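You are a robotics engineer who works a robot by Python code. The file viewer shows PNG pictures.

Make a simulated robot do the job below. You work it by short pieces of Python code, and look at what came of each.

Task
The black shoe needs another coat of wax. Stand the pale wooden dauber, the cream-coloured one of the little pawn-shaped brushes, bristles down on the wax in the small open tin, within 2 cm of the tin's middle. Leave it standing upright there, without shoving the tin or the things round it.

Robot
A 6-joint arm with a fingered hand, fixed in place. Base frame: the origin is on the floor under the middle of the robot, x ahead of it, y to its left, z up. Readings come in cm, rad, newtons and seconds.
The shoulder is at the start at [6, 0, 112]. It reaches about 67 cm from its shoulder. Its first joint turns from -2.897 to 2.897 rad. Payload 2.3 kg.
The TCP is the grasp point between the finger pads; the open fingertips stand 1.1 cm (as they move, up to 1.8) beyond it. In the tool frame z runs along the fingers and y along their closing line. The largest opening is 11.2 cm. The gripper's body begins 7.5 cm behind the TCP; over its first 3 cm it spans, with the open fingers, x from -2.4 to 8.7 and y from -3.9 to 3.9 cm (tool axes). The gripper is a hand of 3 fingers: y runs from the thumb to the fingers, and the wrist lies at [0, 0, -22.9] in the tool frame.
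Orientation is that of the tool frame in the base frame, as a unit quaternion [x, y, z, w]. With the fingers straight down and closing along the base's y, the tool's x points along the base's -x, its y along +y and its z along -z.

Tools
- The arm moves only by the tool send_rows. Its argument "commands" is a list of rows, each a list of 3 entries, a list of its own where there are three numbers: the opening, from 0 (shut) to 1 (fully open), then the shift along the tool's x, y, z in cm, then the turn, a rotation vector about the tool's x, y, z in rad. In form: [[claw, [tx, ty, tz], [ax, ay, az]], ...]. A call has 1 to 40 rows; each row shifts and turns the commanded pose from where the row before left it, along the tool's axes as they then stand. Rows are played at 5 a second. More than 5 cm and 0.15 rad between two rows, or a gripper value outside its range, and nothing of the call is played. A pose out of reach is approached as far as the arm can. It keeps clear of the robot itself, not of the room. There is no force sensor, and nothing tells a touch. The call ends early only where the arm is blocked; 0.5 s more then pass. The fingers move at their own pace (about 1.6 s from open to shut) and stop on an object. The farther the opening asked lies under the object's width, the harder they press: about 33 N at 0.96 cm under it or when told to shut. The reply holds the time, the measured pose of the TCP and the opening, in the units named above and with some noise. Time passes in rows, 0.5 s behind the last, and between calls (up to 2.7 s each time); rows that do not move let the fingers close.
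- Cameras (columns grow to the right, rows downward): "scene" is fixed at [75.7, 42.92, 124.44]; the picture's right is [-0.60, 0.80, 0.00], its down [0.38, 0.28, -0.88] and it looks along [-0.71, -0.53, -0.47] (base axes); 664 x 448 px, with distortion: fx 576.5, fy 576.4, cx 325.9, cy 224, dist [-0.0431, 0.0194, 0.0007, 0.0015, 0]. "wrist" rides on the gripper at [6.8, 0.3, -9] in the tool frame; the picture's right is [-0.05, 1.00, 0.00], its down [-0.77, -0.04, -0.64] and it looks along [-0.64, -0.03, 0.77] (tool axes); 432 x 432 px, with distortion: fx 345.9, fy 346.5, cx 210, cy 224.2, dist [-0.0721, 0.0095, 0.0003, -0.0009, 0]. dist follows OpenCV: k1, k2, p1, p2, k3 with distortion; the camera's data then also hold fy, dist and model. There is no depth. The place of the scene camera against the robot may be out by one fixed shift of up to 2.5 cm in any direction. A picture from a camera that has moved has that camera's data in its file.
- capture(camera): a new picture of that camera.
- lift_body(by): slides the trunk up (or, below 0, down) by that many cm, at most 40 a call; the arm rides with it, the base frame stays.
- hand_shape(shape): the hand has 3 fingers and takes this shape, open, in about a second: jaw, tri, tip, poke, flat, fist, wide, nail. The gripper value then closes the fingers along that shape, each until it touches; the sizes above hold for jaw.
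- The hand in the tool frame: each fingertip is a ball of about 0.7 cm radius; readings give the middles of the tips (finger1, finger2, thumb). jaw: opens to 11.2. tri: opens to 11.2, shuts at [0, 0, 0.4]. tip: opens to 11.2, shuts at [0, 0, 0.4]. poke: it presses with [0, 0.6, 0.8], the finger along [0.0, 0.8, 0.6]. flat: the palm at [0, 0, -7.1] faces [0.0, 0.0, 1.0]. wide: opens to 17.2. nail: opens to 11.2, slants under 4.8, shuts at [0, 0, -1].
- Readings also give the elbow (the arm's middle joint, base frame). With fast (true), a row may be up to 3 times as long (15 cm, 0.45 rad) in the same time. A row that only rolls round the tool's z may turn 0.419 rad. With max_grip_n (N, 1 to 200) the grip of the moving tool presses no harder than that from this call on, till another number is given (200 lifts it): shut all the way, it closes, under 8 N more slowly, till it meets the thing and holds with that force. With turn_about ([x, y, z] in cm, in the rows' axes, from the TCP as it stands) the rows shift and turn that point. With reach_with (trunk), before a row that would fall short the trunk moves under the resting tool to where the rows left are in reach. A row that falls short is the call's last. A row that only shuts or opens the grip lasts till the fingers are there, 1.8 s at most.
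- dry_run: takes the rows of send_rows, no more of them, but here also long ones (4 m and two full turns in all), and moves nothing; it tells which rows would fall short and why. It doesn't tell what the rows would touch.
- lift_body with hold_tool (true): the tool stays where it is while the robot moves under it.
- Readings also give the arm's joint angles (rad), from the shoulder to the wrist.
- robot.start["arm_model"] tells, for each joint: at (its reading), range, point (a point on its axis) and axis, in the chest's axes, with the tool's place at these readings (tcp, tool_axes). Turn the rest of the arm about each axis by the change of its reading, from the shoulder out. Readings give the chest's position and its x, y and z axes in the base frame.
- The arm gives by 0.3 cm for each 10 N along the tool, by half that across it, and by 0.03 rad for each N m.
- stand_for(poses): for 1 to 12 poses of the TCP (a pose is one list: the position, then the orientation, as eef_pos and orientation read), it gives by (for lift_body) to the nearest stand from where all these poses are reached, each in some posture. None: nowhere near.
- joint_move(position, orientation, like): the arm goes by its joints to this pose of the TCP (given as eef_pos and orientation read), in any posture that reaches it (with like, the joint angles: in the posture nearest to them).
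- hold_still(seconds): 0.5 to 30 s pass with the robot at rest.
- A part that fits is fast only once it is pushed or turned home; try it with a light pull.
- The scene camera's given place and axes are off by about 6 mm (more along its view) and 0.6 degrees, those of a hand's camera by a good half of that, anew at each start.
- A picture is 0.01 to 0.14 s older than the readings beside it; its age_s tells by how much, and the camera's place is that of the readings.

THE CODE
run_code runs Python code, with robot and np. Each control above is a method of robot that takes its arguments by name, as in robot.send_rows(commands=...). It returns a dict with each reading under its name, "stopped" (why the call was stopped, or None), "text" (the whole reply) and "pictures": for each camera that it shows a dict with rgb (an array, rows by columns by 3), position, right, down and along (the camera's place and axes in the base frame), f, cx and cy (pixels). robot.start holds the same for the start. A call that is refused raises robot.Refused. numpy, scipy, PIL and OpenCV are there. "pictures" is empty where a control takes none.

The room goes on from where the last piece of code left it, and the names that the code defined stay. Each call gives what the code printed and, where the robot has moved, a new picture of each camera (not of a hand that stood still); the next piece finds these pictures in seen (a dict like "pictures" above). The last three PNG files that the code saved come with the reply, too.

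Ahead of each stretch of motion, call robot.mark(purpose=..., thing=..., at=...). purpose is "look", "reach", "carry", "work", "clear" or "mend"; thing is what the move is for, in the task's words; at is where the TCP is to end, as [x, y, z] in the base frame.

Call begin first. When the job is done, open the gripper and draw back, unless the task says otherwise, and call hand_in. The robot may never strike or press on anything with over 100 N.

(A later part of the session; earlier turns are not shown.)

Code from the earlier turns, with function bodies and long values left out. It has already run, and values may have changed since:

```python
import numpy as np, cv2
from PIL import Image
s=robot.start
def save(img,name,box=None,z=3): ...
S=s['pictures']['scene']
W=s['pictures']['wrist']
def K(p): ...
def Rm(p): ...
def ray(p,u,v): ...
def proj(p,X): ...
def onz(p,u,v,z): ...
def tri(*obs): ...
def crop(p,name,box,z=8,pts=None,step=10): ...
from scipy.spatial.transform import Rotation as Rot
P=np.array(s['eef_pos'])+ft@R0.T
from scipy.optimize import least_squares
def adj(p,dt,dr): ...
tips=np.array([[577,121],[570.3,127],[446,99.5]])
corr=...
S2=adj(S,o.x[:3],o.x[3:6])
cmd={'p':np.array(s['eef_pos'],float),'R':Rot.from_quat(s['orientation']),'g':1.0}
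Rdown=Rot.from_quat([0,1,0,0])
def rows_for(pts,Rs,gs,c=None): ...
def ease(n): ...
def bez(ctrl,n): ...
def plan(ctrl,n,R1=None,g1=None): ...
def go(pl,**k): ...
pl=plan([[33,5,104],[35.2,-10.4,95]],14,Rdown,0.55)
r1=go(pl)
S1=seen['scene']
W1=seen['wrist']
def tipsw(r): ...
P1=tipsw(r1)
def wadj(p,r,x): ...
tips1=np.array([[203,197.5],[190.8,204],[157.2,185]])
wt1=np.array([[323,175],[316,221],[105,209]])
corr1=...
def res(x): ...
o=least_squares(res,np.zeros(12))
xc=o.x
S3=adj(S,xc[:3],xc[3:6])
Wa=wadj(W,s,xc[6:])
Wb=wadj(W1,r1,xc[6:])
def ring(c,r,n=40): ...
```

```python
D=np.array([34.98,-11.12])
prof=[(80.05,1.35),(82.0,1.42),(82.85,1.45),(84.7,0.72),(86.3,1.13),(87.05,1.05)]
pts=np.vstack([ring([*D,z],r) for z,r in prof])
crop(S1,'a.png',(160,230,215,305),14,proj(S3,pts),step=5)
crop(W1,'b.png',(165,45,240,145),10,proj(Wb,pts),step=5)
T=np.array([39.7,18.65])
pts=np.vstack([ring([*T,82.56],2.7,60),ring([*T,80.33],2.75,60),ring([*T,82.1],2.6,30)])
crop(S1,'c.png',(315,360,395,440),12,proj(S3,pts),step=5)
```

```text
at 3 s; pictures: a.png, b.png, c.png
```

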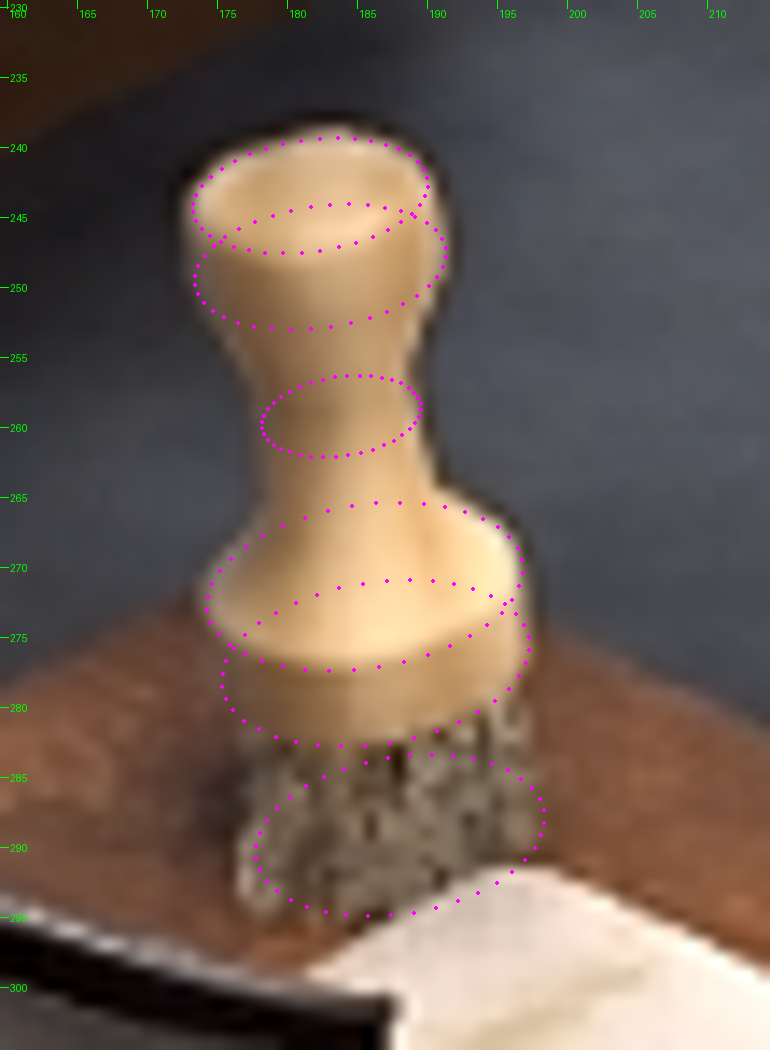

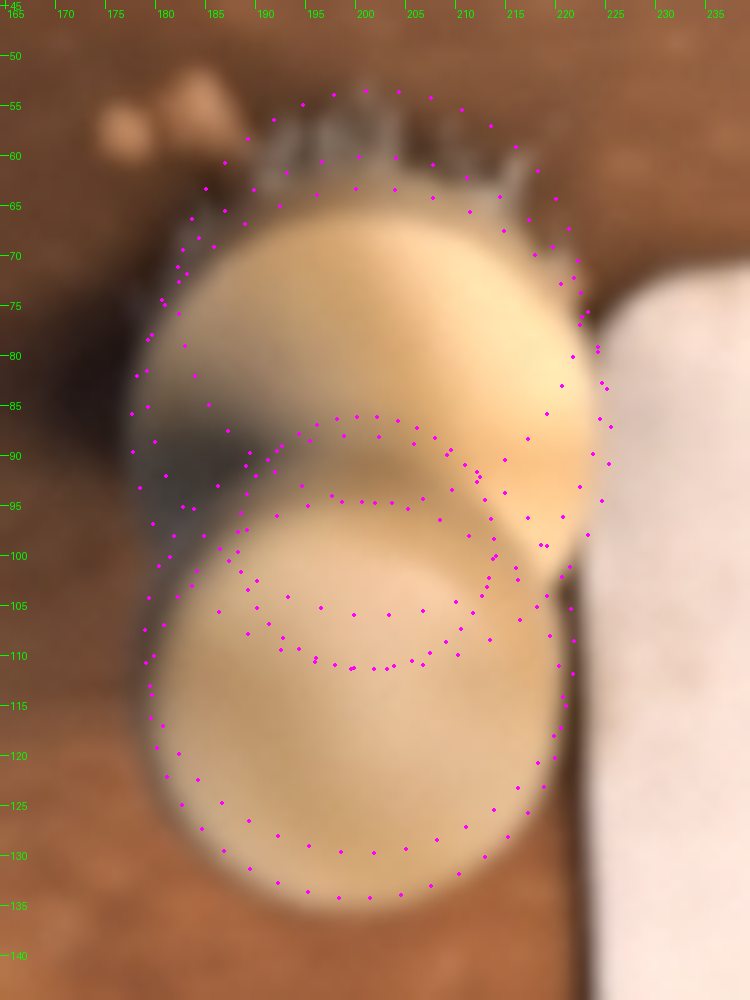

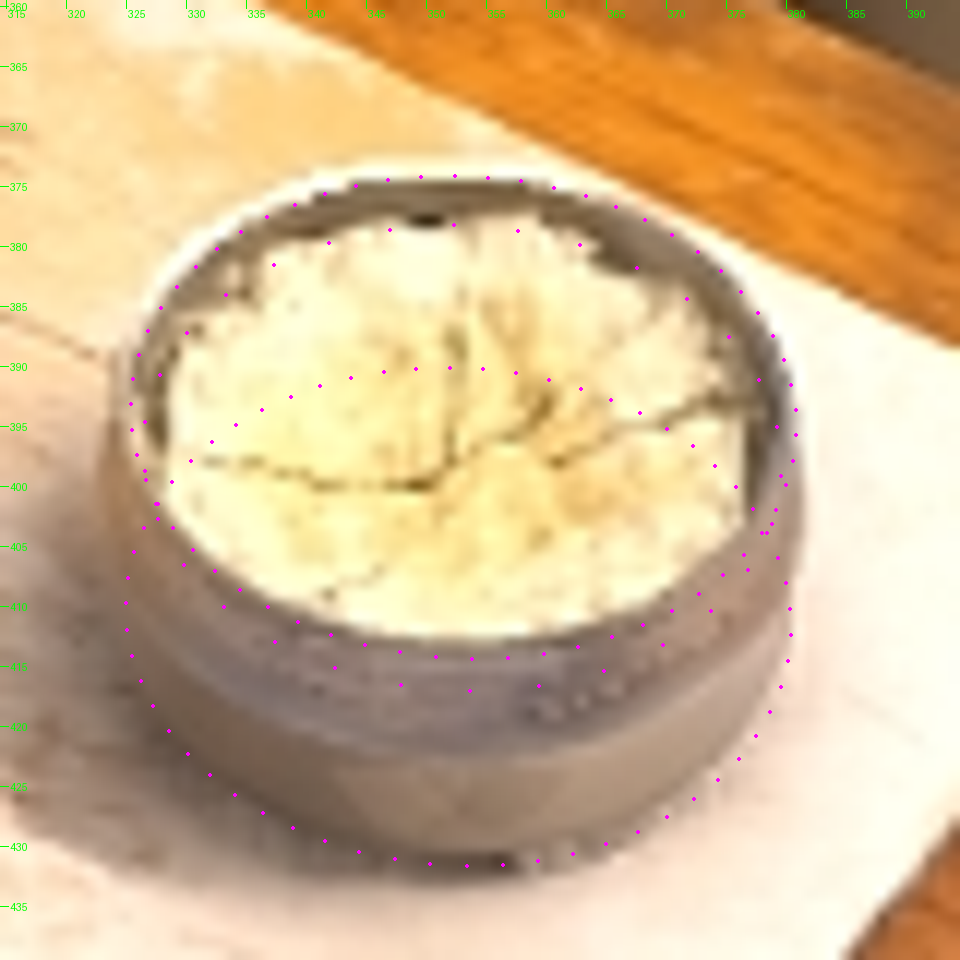

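```python
robot.mark(purpose="reach",thing="pale wooden dauber",at=[35.0,-11.2,86.8])
r2=go(plan([[35.02,-11.18,92],[35.02,-11.18,86.95]],7,Rdown,0.36))
```

```text
t: 5.3
eef_pos: [34.99, -11.3, 86.83]
orientation: [0.001, 1.0, 0.001, -0.001]
finger_gap: 4.02
shape: jaw
fingertips: [[1.0, 2.66, 0.44], [-1.02, 2.67, 0.38], [-0.05, -2.7, 0.41]]
joint angles: [0.374, 0.763, 0.0, 1.854, -0.152, 0.611, -2.103]
elbow: [22.54, -6.35, 126.51]
joints allow a turn about the tool's z of: [5.061, -0.873]
trunk travel left (down, up): [-47.5, 11.5]
chest position: [-0.07, 0.06, 112.06]
chest axes: [[1.0, 0.0, 0.0003], [0.0, 1.0, -0.0008], [-0.0003, 0.0008, 1.0]]
at 5 s; pictures: scene, wrist
```

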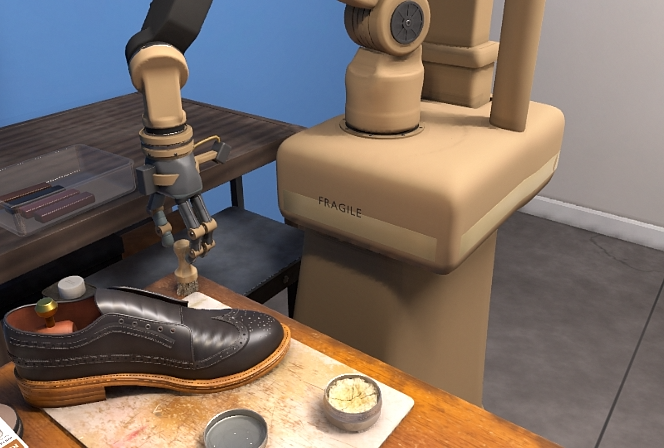

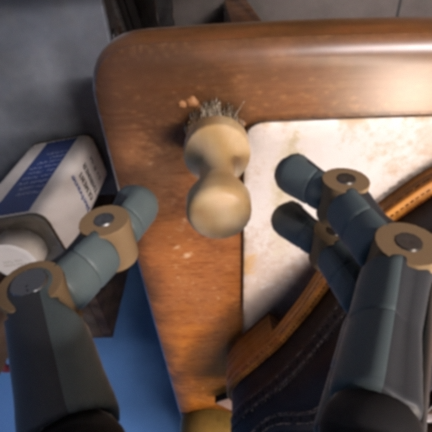

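```python
S_2=seen['scene'];W2=seen['wrist'];Wc=wadj(W2,r2,xc[6:]);P2=tipsw(r2);print(P2)
pts=np.vstack([ring([*D,z],r) for z,r in prof])
crop(S_2,'a.png',(140,200,230,305),10,proj(S3,P2),step=5)
crop(W2,'b.png',(100,80,320,280),5,proj(Wc,np.vstack([pts,P2])),step=10)
```

```text
[[ 33.99445019  -8.63713177  86.39731842]
 [ 36.01458201  -8.63128788  86.45329413]
 [ 35.03377524 -13.99926828  86.41450696]]
at 5 s; pictures: a.png, b.png
```

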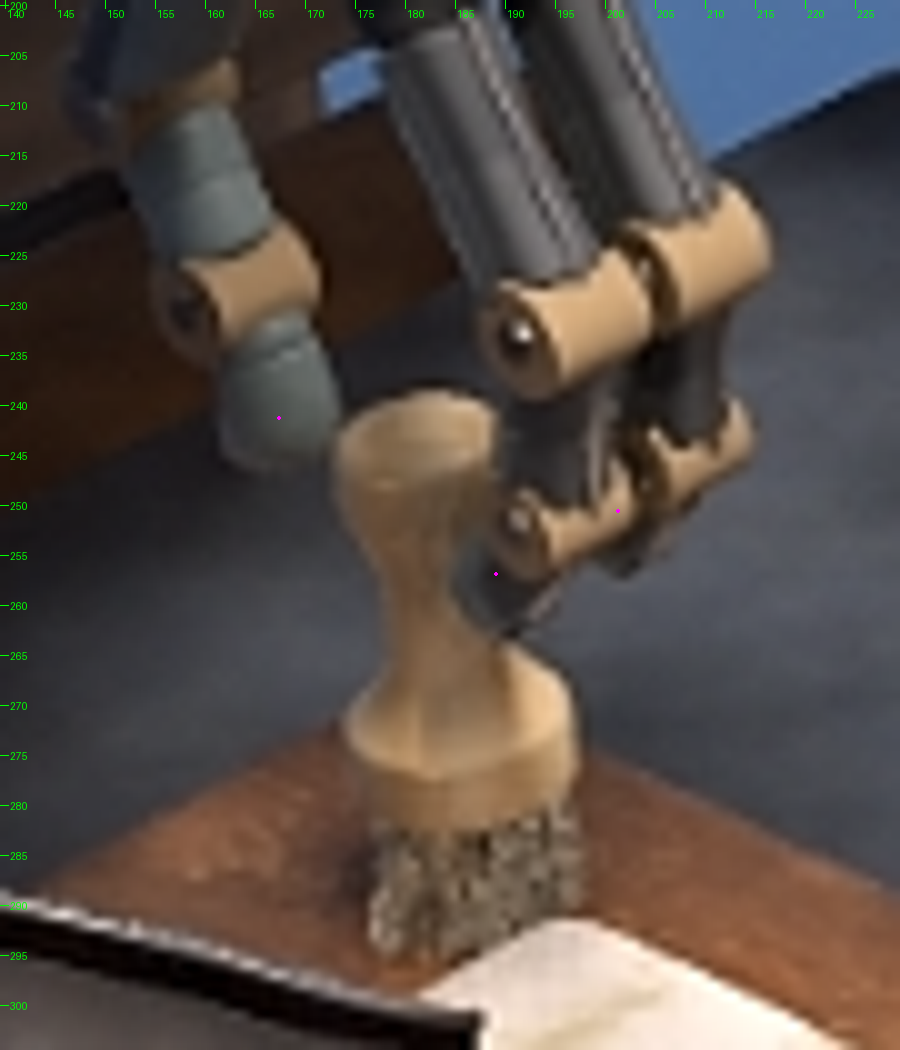

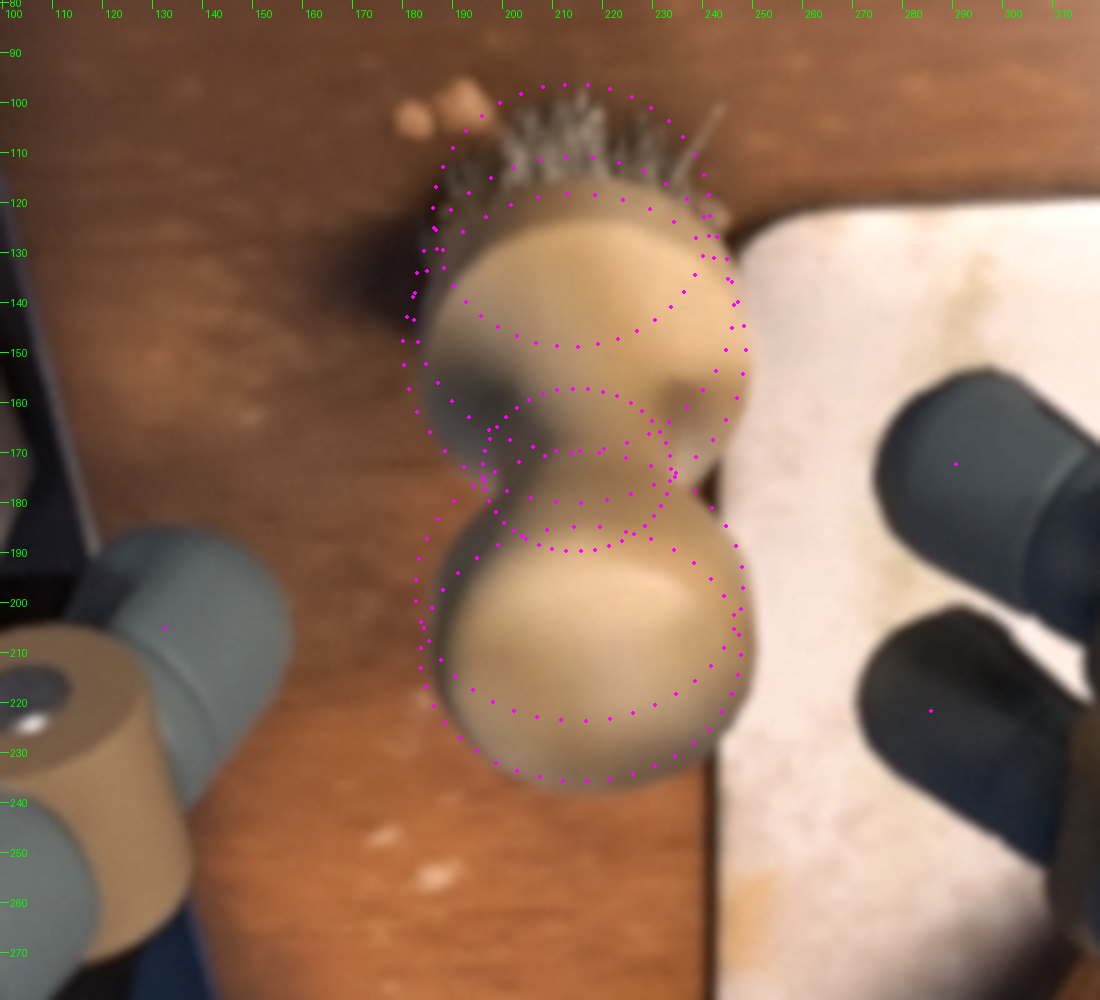

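```python
r3=robot.send_rows(commands=[[0,[0,0,0],[0,0,0]]],max_grip_n=7);cmd['g']=0.0;print(r3['text'])
```

```text
t: 7.0
eef_pos: [34.99, -11.3, 86.84]
orientation: [0.001, 1.0, 0.001, 0.0]
finger_gap: 1.68
shape: jaw
fingertips: [[0.97, 1.51, 0.34], [-1.01, 1.64, 0.38], [0.02, -1.47, 0.37]]
joint angles: [0.374, 0.763, 0.0, 1.855, -0.152, 0.611, -2.105]
elbow: [22.54, -6.35, 126.51]
joints allow a turn about the tool's z of: [5.061, -0.873]
trunk travel left (down, up): [-47.5, 11.5]
chest position: [-0.08, 0.06, 112.06]
chest axes: [[1.0, 0.0, 0.0003], [0.0, 1.0, -0.0008], [-0.0003, 0.0008, 1.0]]
at 7 s; pictures: scene, wrist
```

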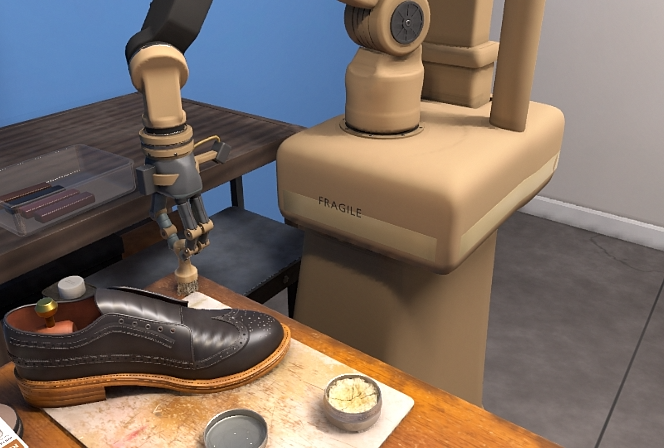

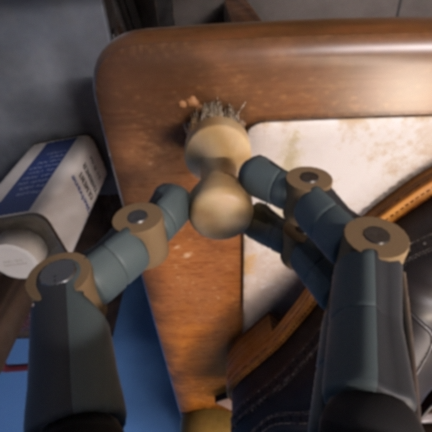

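```python
S_3=seen['scene'];W3=seen['wrist'];Wd=wadj(W3,r3,xc[6:]);P3=tipsw(r3)
crop(S_3,'a.png',(140,200,230,305),10,None,step=5)
crop(W3,'b.png',(100,80,320,280),5,None,step=10)
for u,v in[(235,309),(262,312),(187,301)]:
    print([onz(S3,u,v,z).round(1).tolist() for z in(84,86,88)])
pl=plan([[35.02,-11.18,101],[35.0,-8,99],[37,12,99],[39.72,18.6,98],[39.72,18.6,92]],18)
p=cmd['p'].copy()
for r in pl[0]:
    p=p+Rdown.apply(r[1]);print(p.round(1),round(np.linalg.norm(r[1]),1))
print(robot.dry_run(commands=pl[0])['text'])
```

```text
[[38.1, 1.1, 84.0], [39.9, 3.2, 86.0], [41.8, 5.2, 88.0]]
[[36.6, 4.0, 84.0], [38.5, 5.9, 86.0], [40.5, 7.8, 88.0]]
[[40.3, -4.5, 84.0], [42.1, -2.2, 86.0], [43.8, 0.2, 88.0]]
[ 35.  -11.2  87.3] 0.3
[ 35.  -11.2  88.3] 1.0
[ 35.  -11.1  89.8] 1.6
[ 35.  -10.9  91.9] 2.1
[ 35.1 -10.2  94.3] 2.5
[35.2 -8.3 96.6] 2.9
[35.5 -5.5 97.9] 3.2
[35.9 -2.1 98.4] 3.4
[36.3  1.3 98.6] 3.5
[36.8  4.7 98.5] 3.5
[37.4  8.1 98.2] 3.4
[37.9 11.2 97.7] 3.2
[38.5 13.9 97. ] 2.9
[39.  16.2 96. ] 2.5
[39.4 17.8 94.7] 2.1
[39.7 18.4 93.3] 1.6
[39.7 18.6 92.3] 1.0
[39.7 18.6 92. ] 0.3
every row is in reach
fingertips at the last pose, as now bent (base frame): [[38.7, 20.0, 91.5], [40.7, 20.1, 91.5], [39.7, 17.0, 91.6]]
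at 7 s; pictures: scene, wrist, a.png, b.png
```

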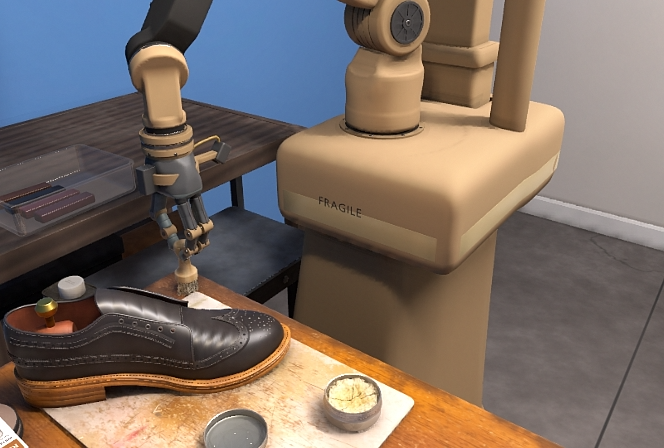

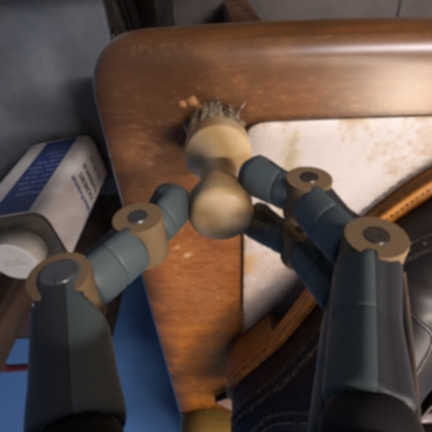

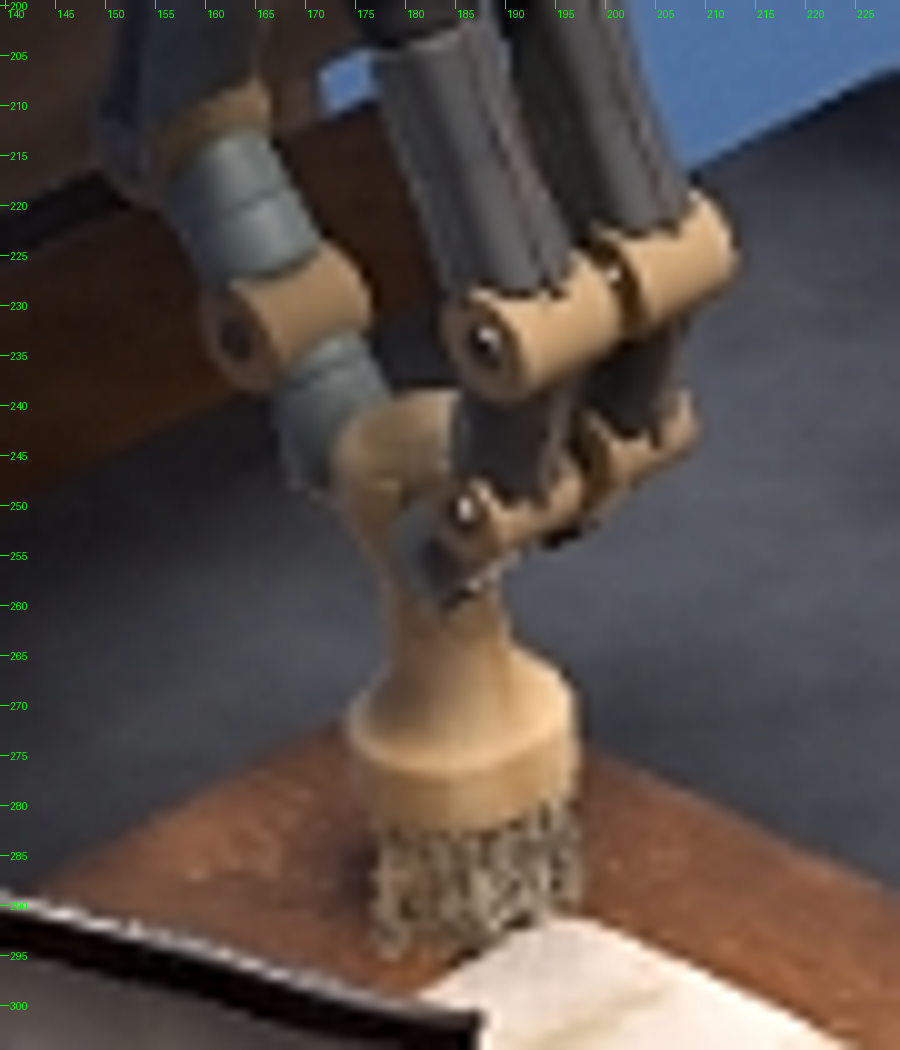

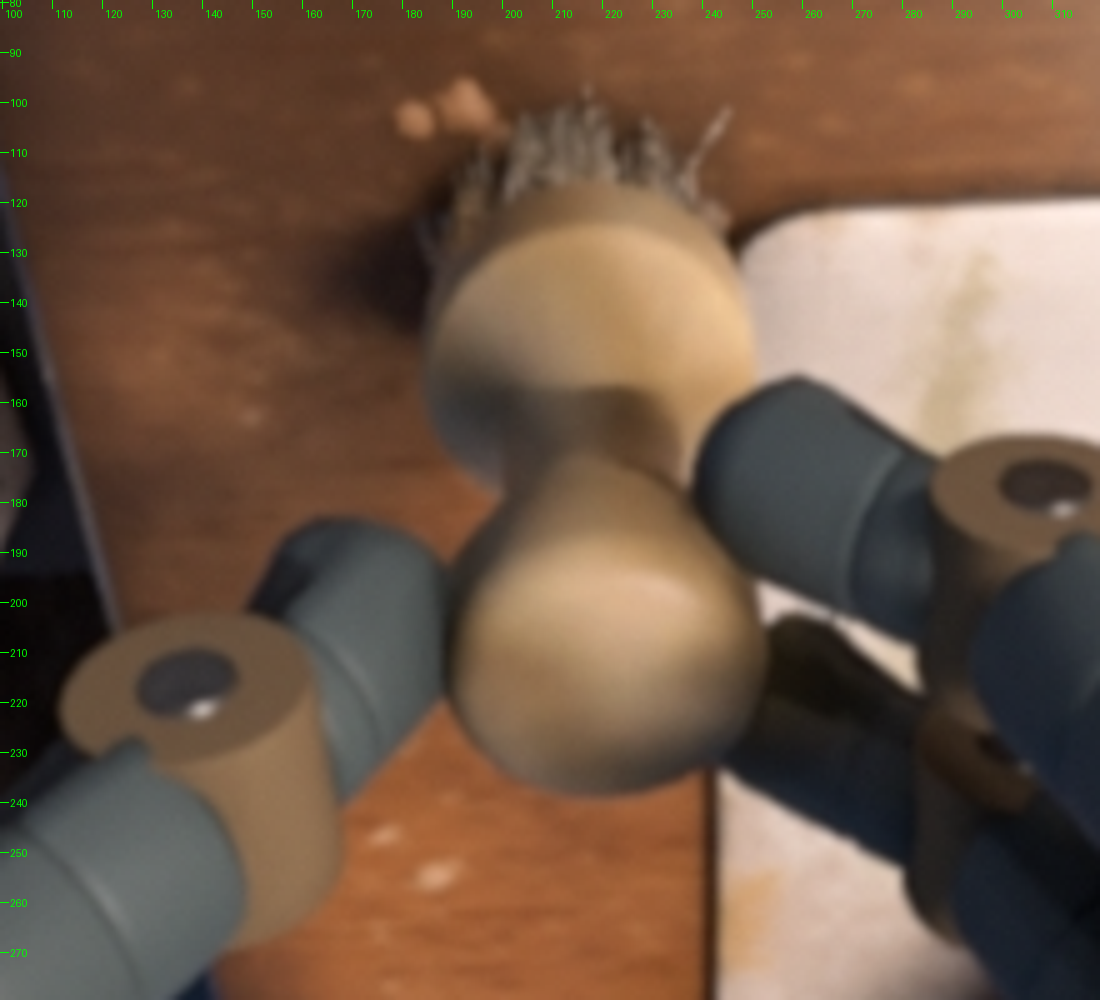

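```python
robot.mark(purpose="carry",thing="pale wooden dauber",at=[39.7,18.4,89.0])
r4=go(plan([[35.02,-11.18,101],[35.0,-8,99],[37,12,99],[39.72,18.5,98],[39.72,18.5,92]],18))
S_4=seen['scene'];W4=seen['wrist'];We=wadj(W4,r4,xc[6:]);P4=tipsw(r4)
off=np.array(r4['eef_pos'])-np.array(r3['eef_pos'])
pts=np.vstack([ring(np.array([D[0],D[1]+.08,z])+off,r) for z,r in prof]+[ring([*T,82.56],2.7,60)])
crop(S_4,'a.png',(310,280,400,440),7,proj(S3,pts),step=10)
crop(W4,'b.png',(130,30,310,260),5,proj(We,ring([*T,82.56],2.7,60)),step=10)
```

```text
t: 11.9
eef_pos: [39.82, 18.4, 91.94]
orientation: [0.001, 1.0, 0.001, 0.0]
finger_gap: 0.03
shape: jaw
fingertips: [[1.02, 0.32, 0.3], [-0.97, 0.26, 0.25], [0.01, -0.21, 0.16]]
joint angles: [-0.49, 0.867, 0.0, 1.318, -0.298, 1.119, -1.386]
elbow: [23.0, 9.06, 124.79]
joints allow a turn about the tool's z of: [4.363, -1.571]
trunk travel left (down, up): [-47.5, 11.5]
chest position: [-0.04, 0.26, 111.99]
chest axes: [[1.0, 0.0, 0.0002], [0.0, 1.0, -0.0018], [-0.0002, 0.0018, 1.0]]
at 12 s; pictures: scene, wrist, a.png, b.png
```

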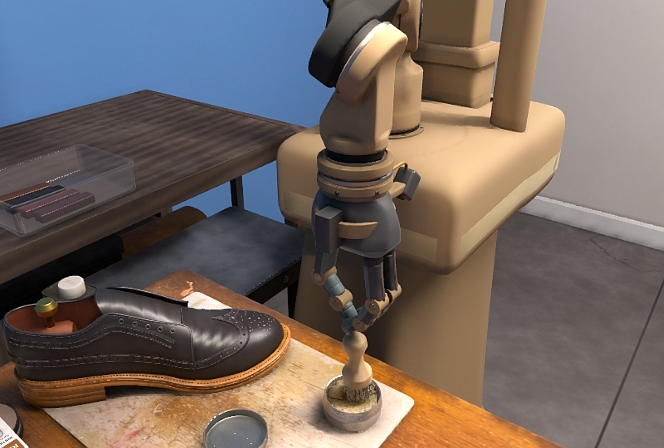

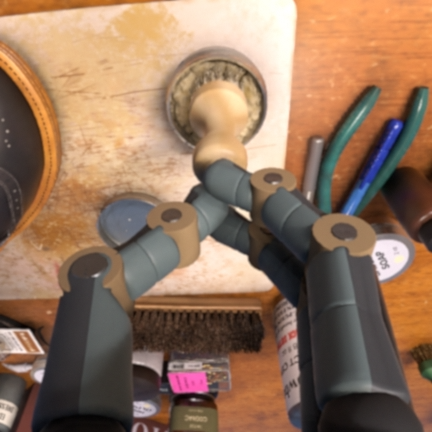

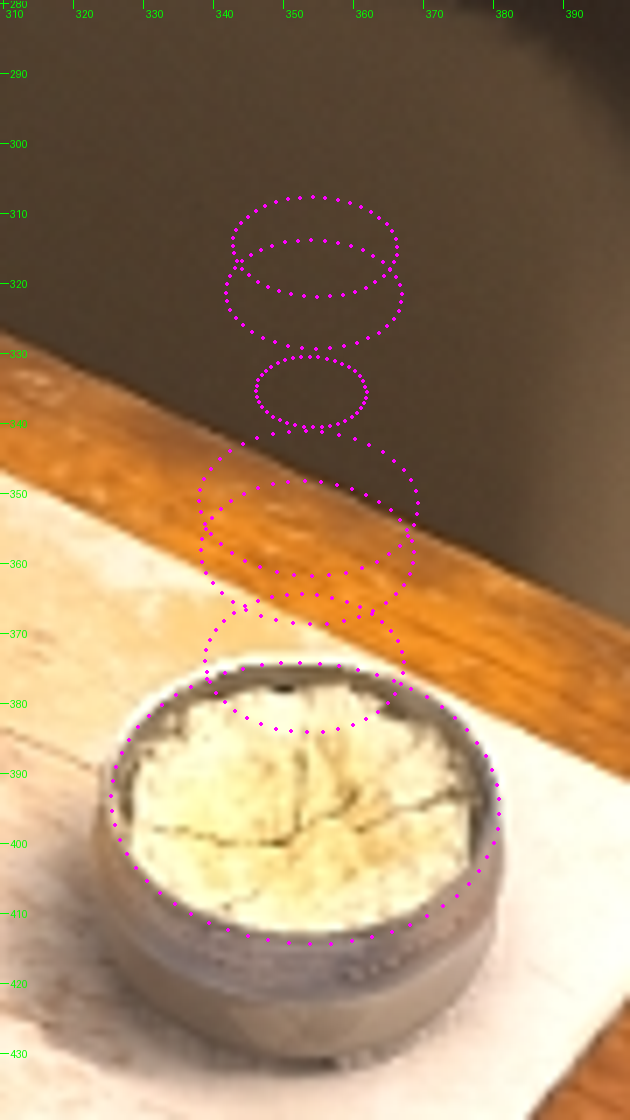

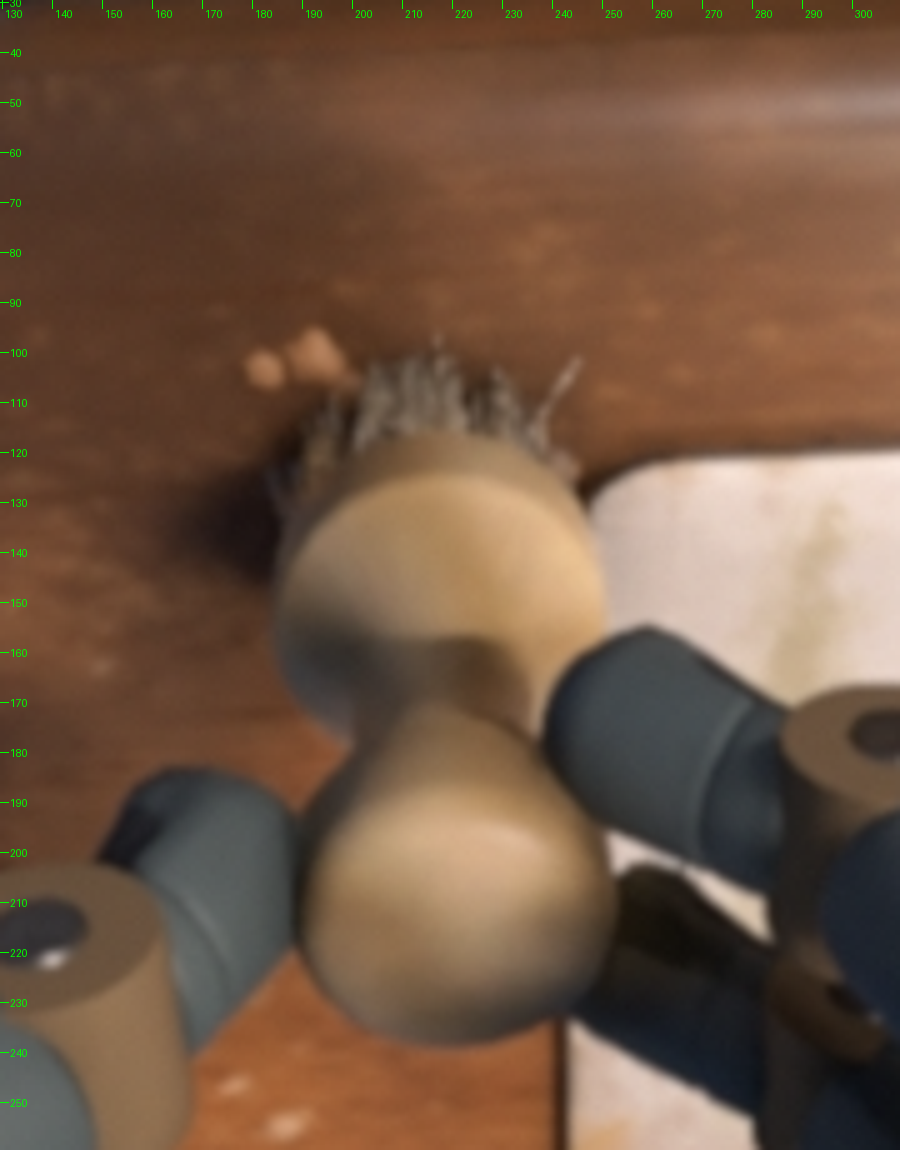

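```python
S_4=seen['scene'];W4=seen['wrist']
c1=robot.capture(camera='scene');c2=robot.capture(camera='wrist')
print(c2['text'])
S_5=c1['pictures']['scene'];W5=c2['pictures']['wrist']
We=wadj(W5,r4,xc[6:])
crop(S_4,'a.png',(310,300,400,440),8,None,step=5)
crop(S_5,'b.png',(310,300,400,440),8,proj(S3,ring([*T,82.56],2.7,60)),step=5)
crop(W5,'c.png',(150,30,290,220),6,proj(We,ring([*T,82.56],2.7,60)),step=10)
```

```text
taken
at 12 s; pictures: a.png, b.png, c.png
```

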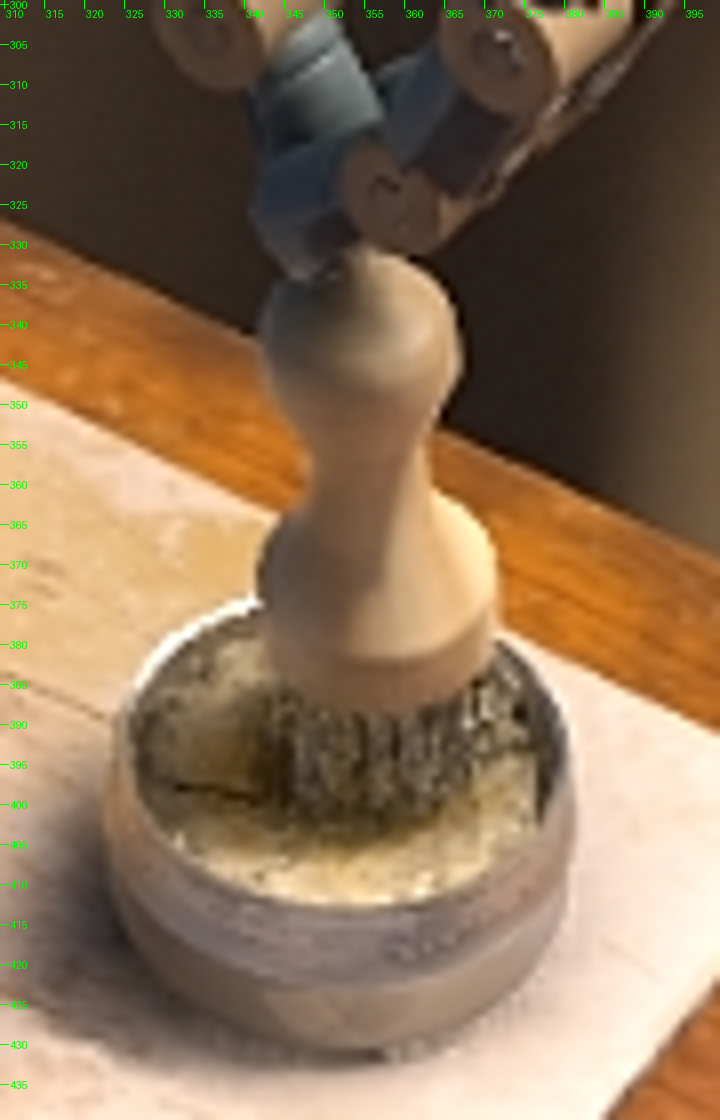

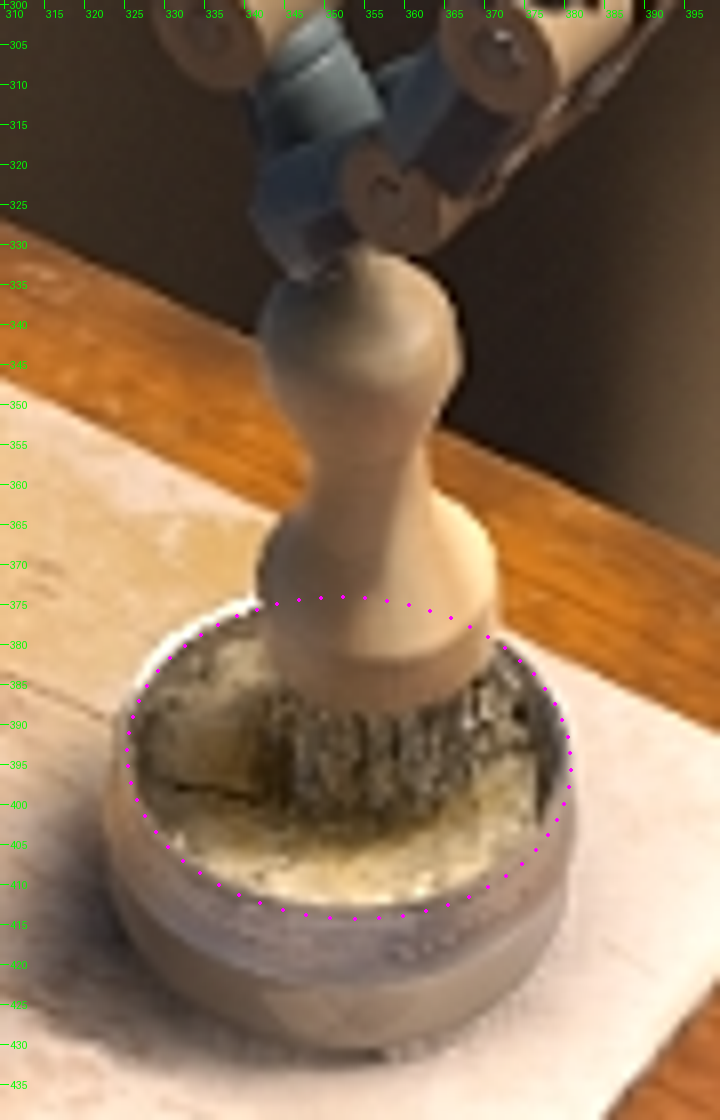

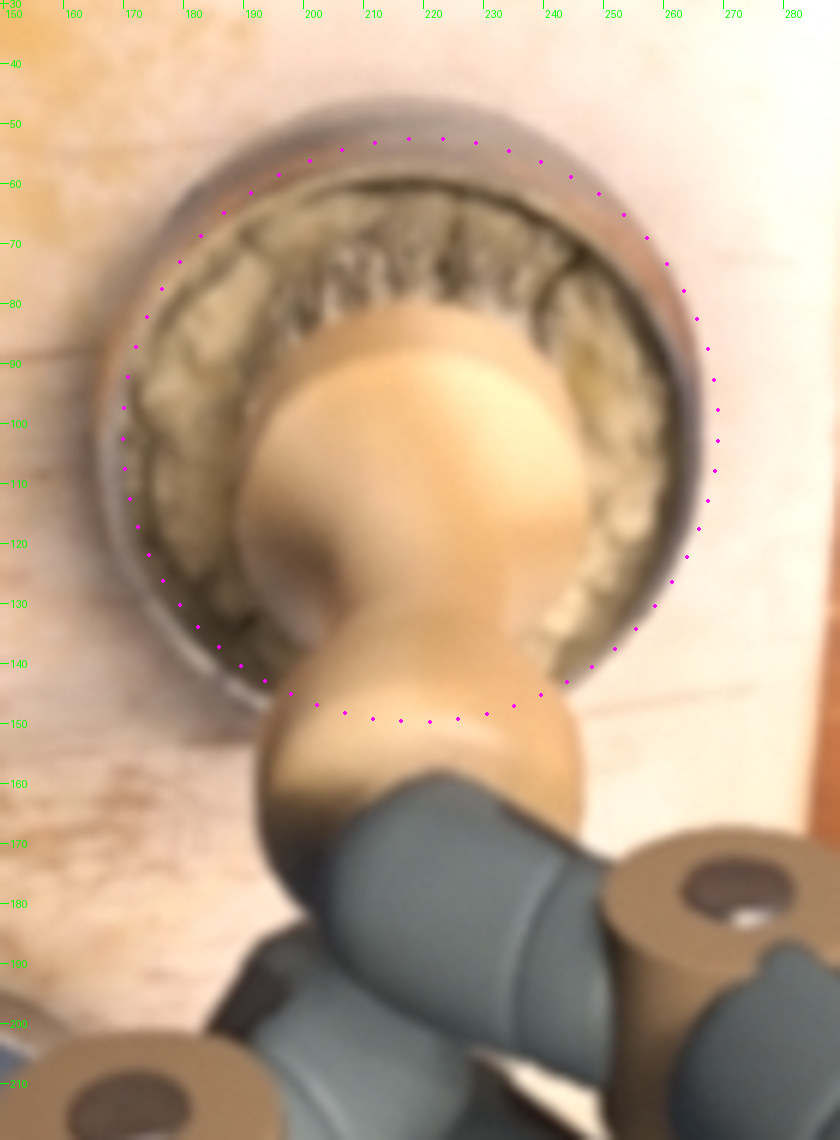

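```python
top,e1=tri((S3,354.5,338.3),(We,219.5,164));sh,e2=tri((S3,356.5,372),(We,218,114))
print(top.round(2),e1,sh.round(2),e2)
ax=(top-sh)/np.linalg.norm(top-sh);print('tilt deg',np.degrees(np.arccos(ax[2])))
base=sh-ax*2.82;print('base',base.round(2))
Tn,e=tri((S3,352.7,393.2),(We,216,105));print('tin',Tn.round(2),e,'offset',np.linalg.norm((base-Tn)[:2]))
print('tips',tipsw(r4).round(2))
Ra=Rot.align_vectors([ax],[[0,0,1]])[0]
pts=np.vstack([base+Ra.apply(ring([0,0,z-80.05],r)) for z,r in prof])
crop(S_5,'a.png',(310,300,400,440),8,proj(S3,pts),step=5)
crop(W5,'b.png',(150,30,290,220),6,proj(We,pts),step=10)
d=np.abs(S_5['rgb'].astype(int)-S['rgb'].astype(int)).max(2).clip(0,80)*3
save(d.astype('uint8'),'c.png',None,2)
```

```text
[39.54 18.53 89.23] [0.01, 0.01] [39.21 18.59 84.95] [0.06, 0.06]
tilt deg 4.388143464960037
base [39.   18.63 82.14]
tin [39.67 18.51 82.51] [0.06, 0.06] offset 0.6818304455450233
tips [[38.8  18.72 91.64]
 [40.79 18.66 91.69]
 [39.81 18.19 91.78]]
at 12 s; pictures: a.png, b.png, c.png
```

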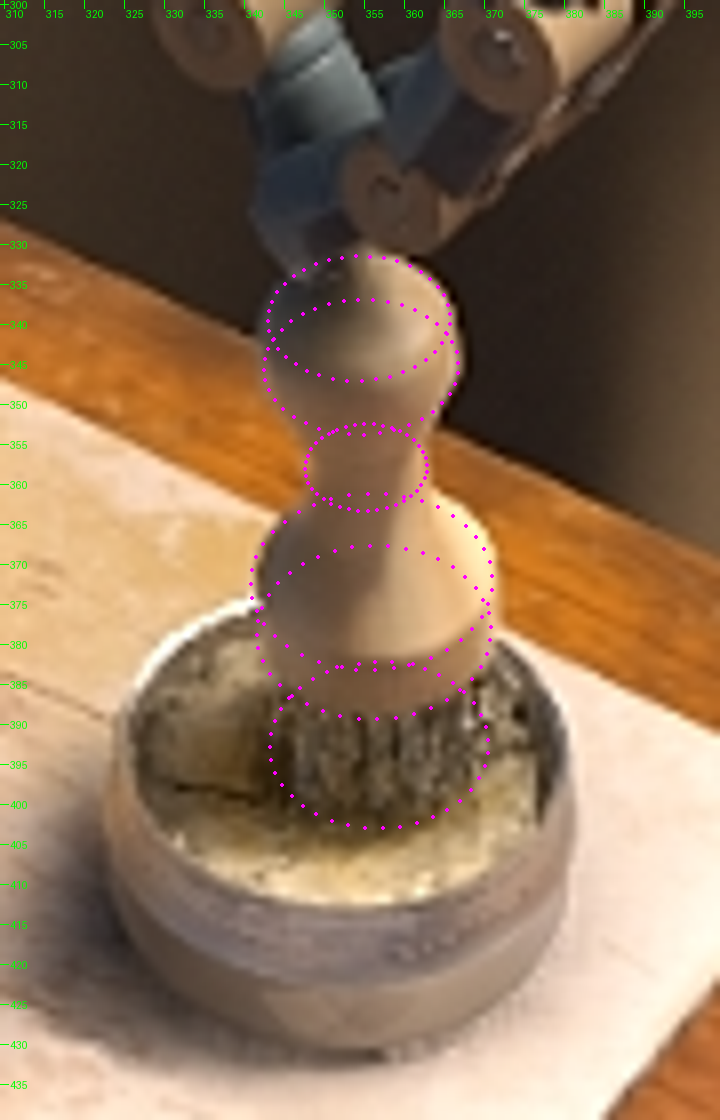

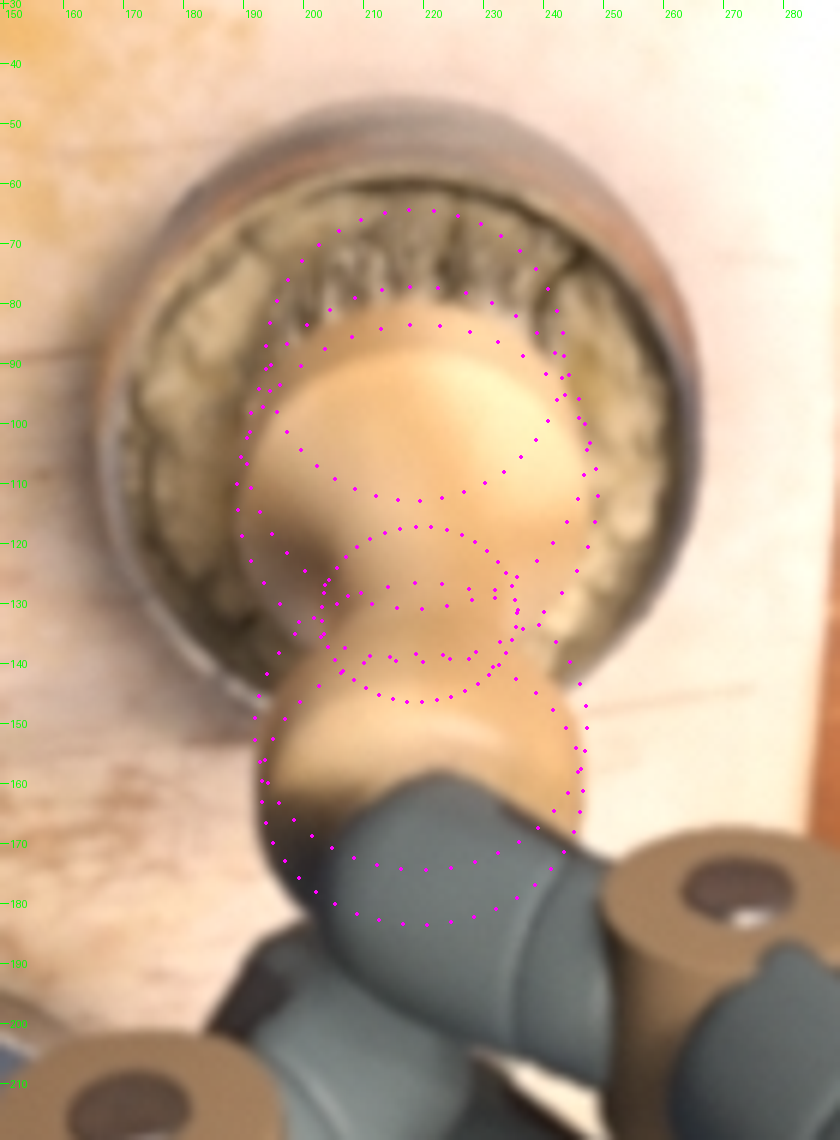

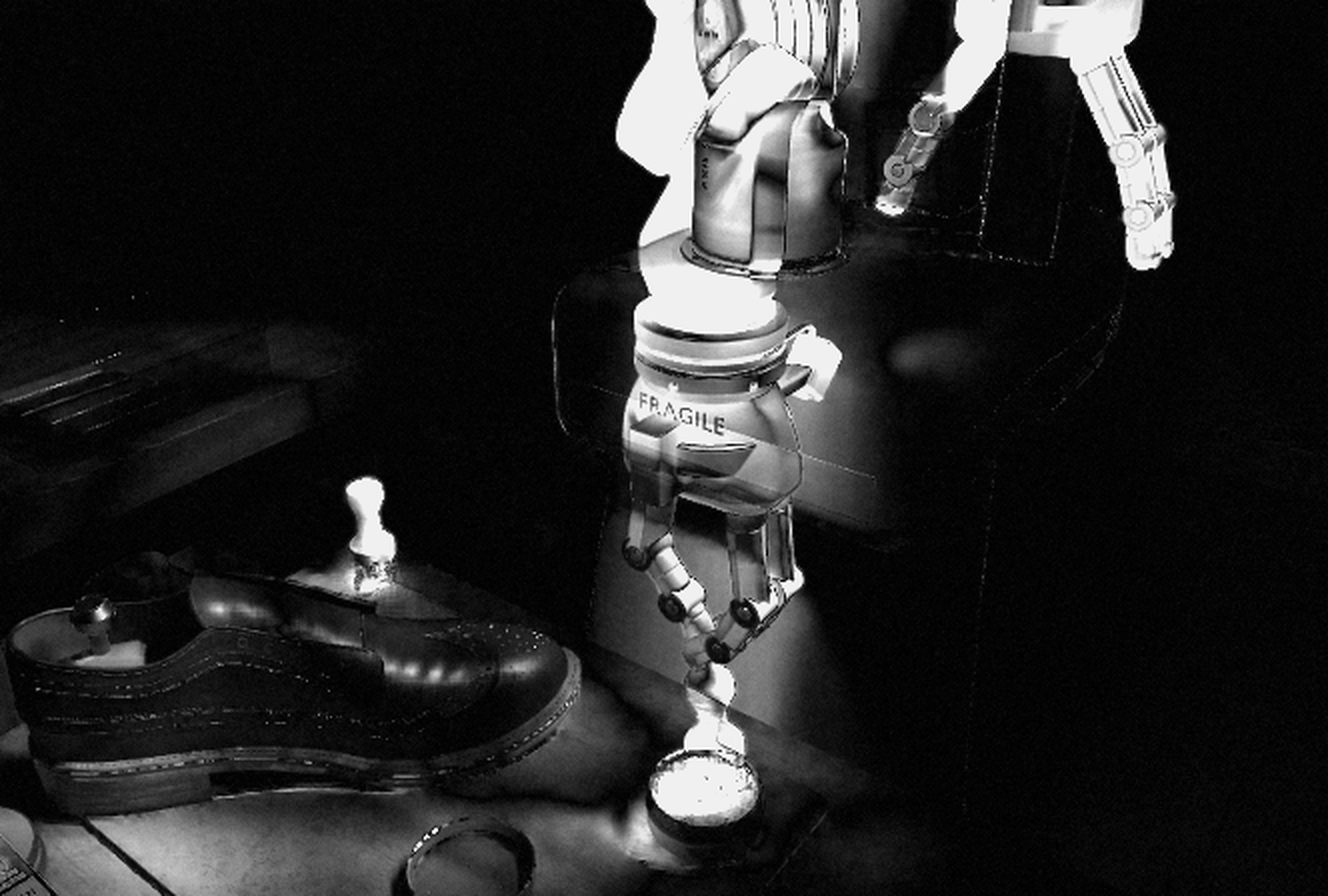

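```python
robot.mark(purpose="clear",thing="pale wooden dauber",at=[37,18.5,104])
pl=plan([[39.72,18.5,99],[37,18.5,104]],8,None,1.0)
r5=go(pl,max_grip_n=200)
```

```text
t: 14.0
eef_pos: [37.11, 18.44, 104.03]
orientation: [0.001, 1.0, 0.001, 0.0]
finger_gap: 6.96
shape: jaw
fingertips: [[1.01, 4.13, 0.46], [-1.07, 4.18, 0.5], [0.01, -4.3, 0.41]]
joint angles: [-0.525, 0.571, 0.0, 1.272, -0.45, 1.545, -1.497]
elbow: [18.67, 7.51, 129.59]
joints allow a turn about the tool's z of: [4.363, -1.396]
trunk travel left (down, up): [-47.5, 11.5]
chest position: [-0.06, 0.25, 111.99]
chest axes: [[1.0, 0.0, 0.0004], [0.0, 1.0, -0.0017], [-0.0004, 0.0017, 1.0]]
at 14 s; pictures: scene, wrist
```

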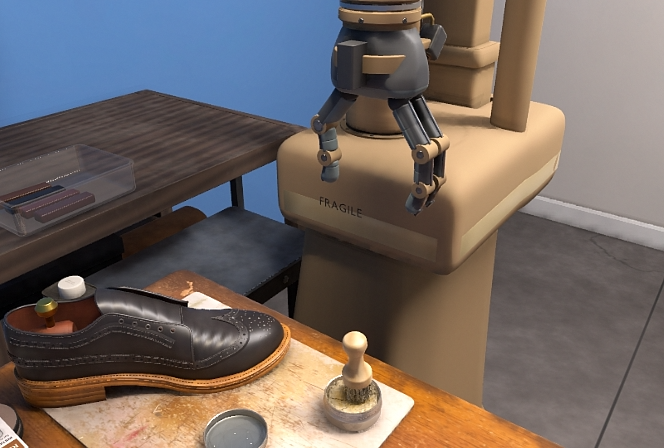

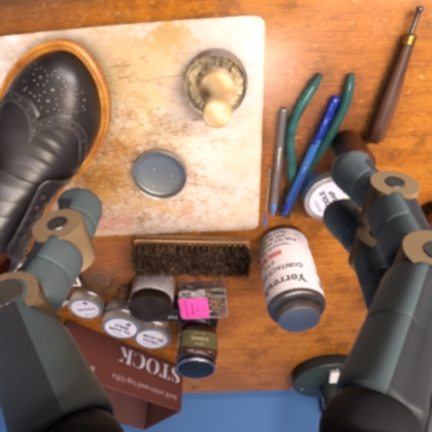

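```python
S_6=robot.capture(camera='scene')['pictures']['scene'];W6=robot.capture(camera='wrist')['pictures']['wrist'];Wf=wadj(W6,r5,xc[6:])
crop(S_6,'a.png',(310,315,400,440),8,proj(S3,pts),step=5)
c=proj(Wf,sh)[0].astype(int)
crop(W6,'b.png',(c[0]-50,max(0,c[1]-55),c[0]+50,c[1]+60),8,proj(Wf,pts),step=10)
Image.fromarray(np.hstack([S['rgb'][230:,:450],S_6['rgb'][230:,:450]])).resize((1800,436),Image.LANCZOS).save('c.png')
```

```text
at 15 s; pictures: a.png, b.png, c.png
```

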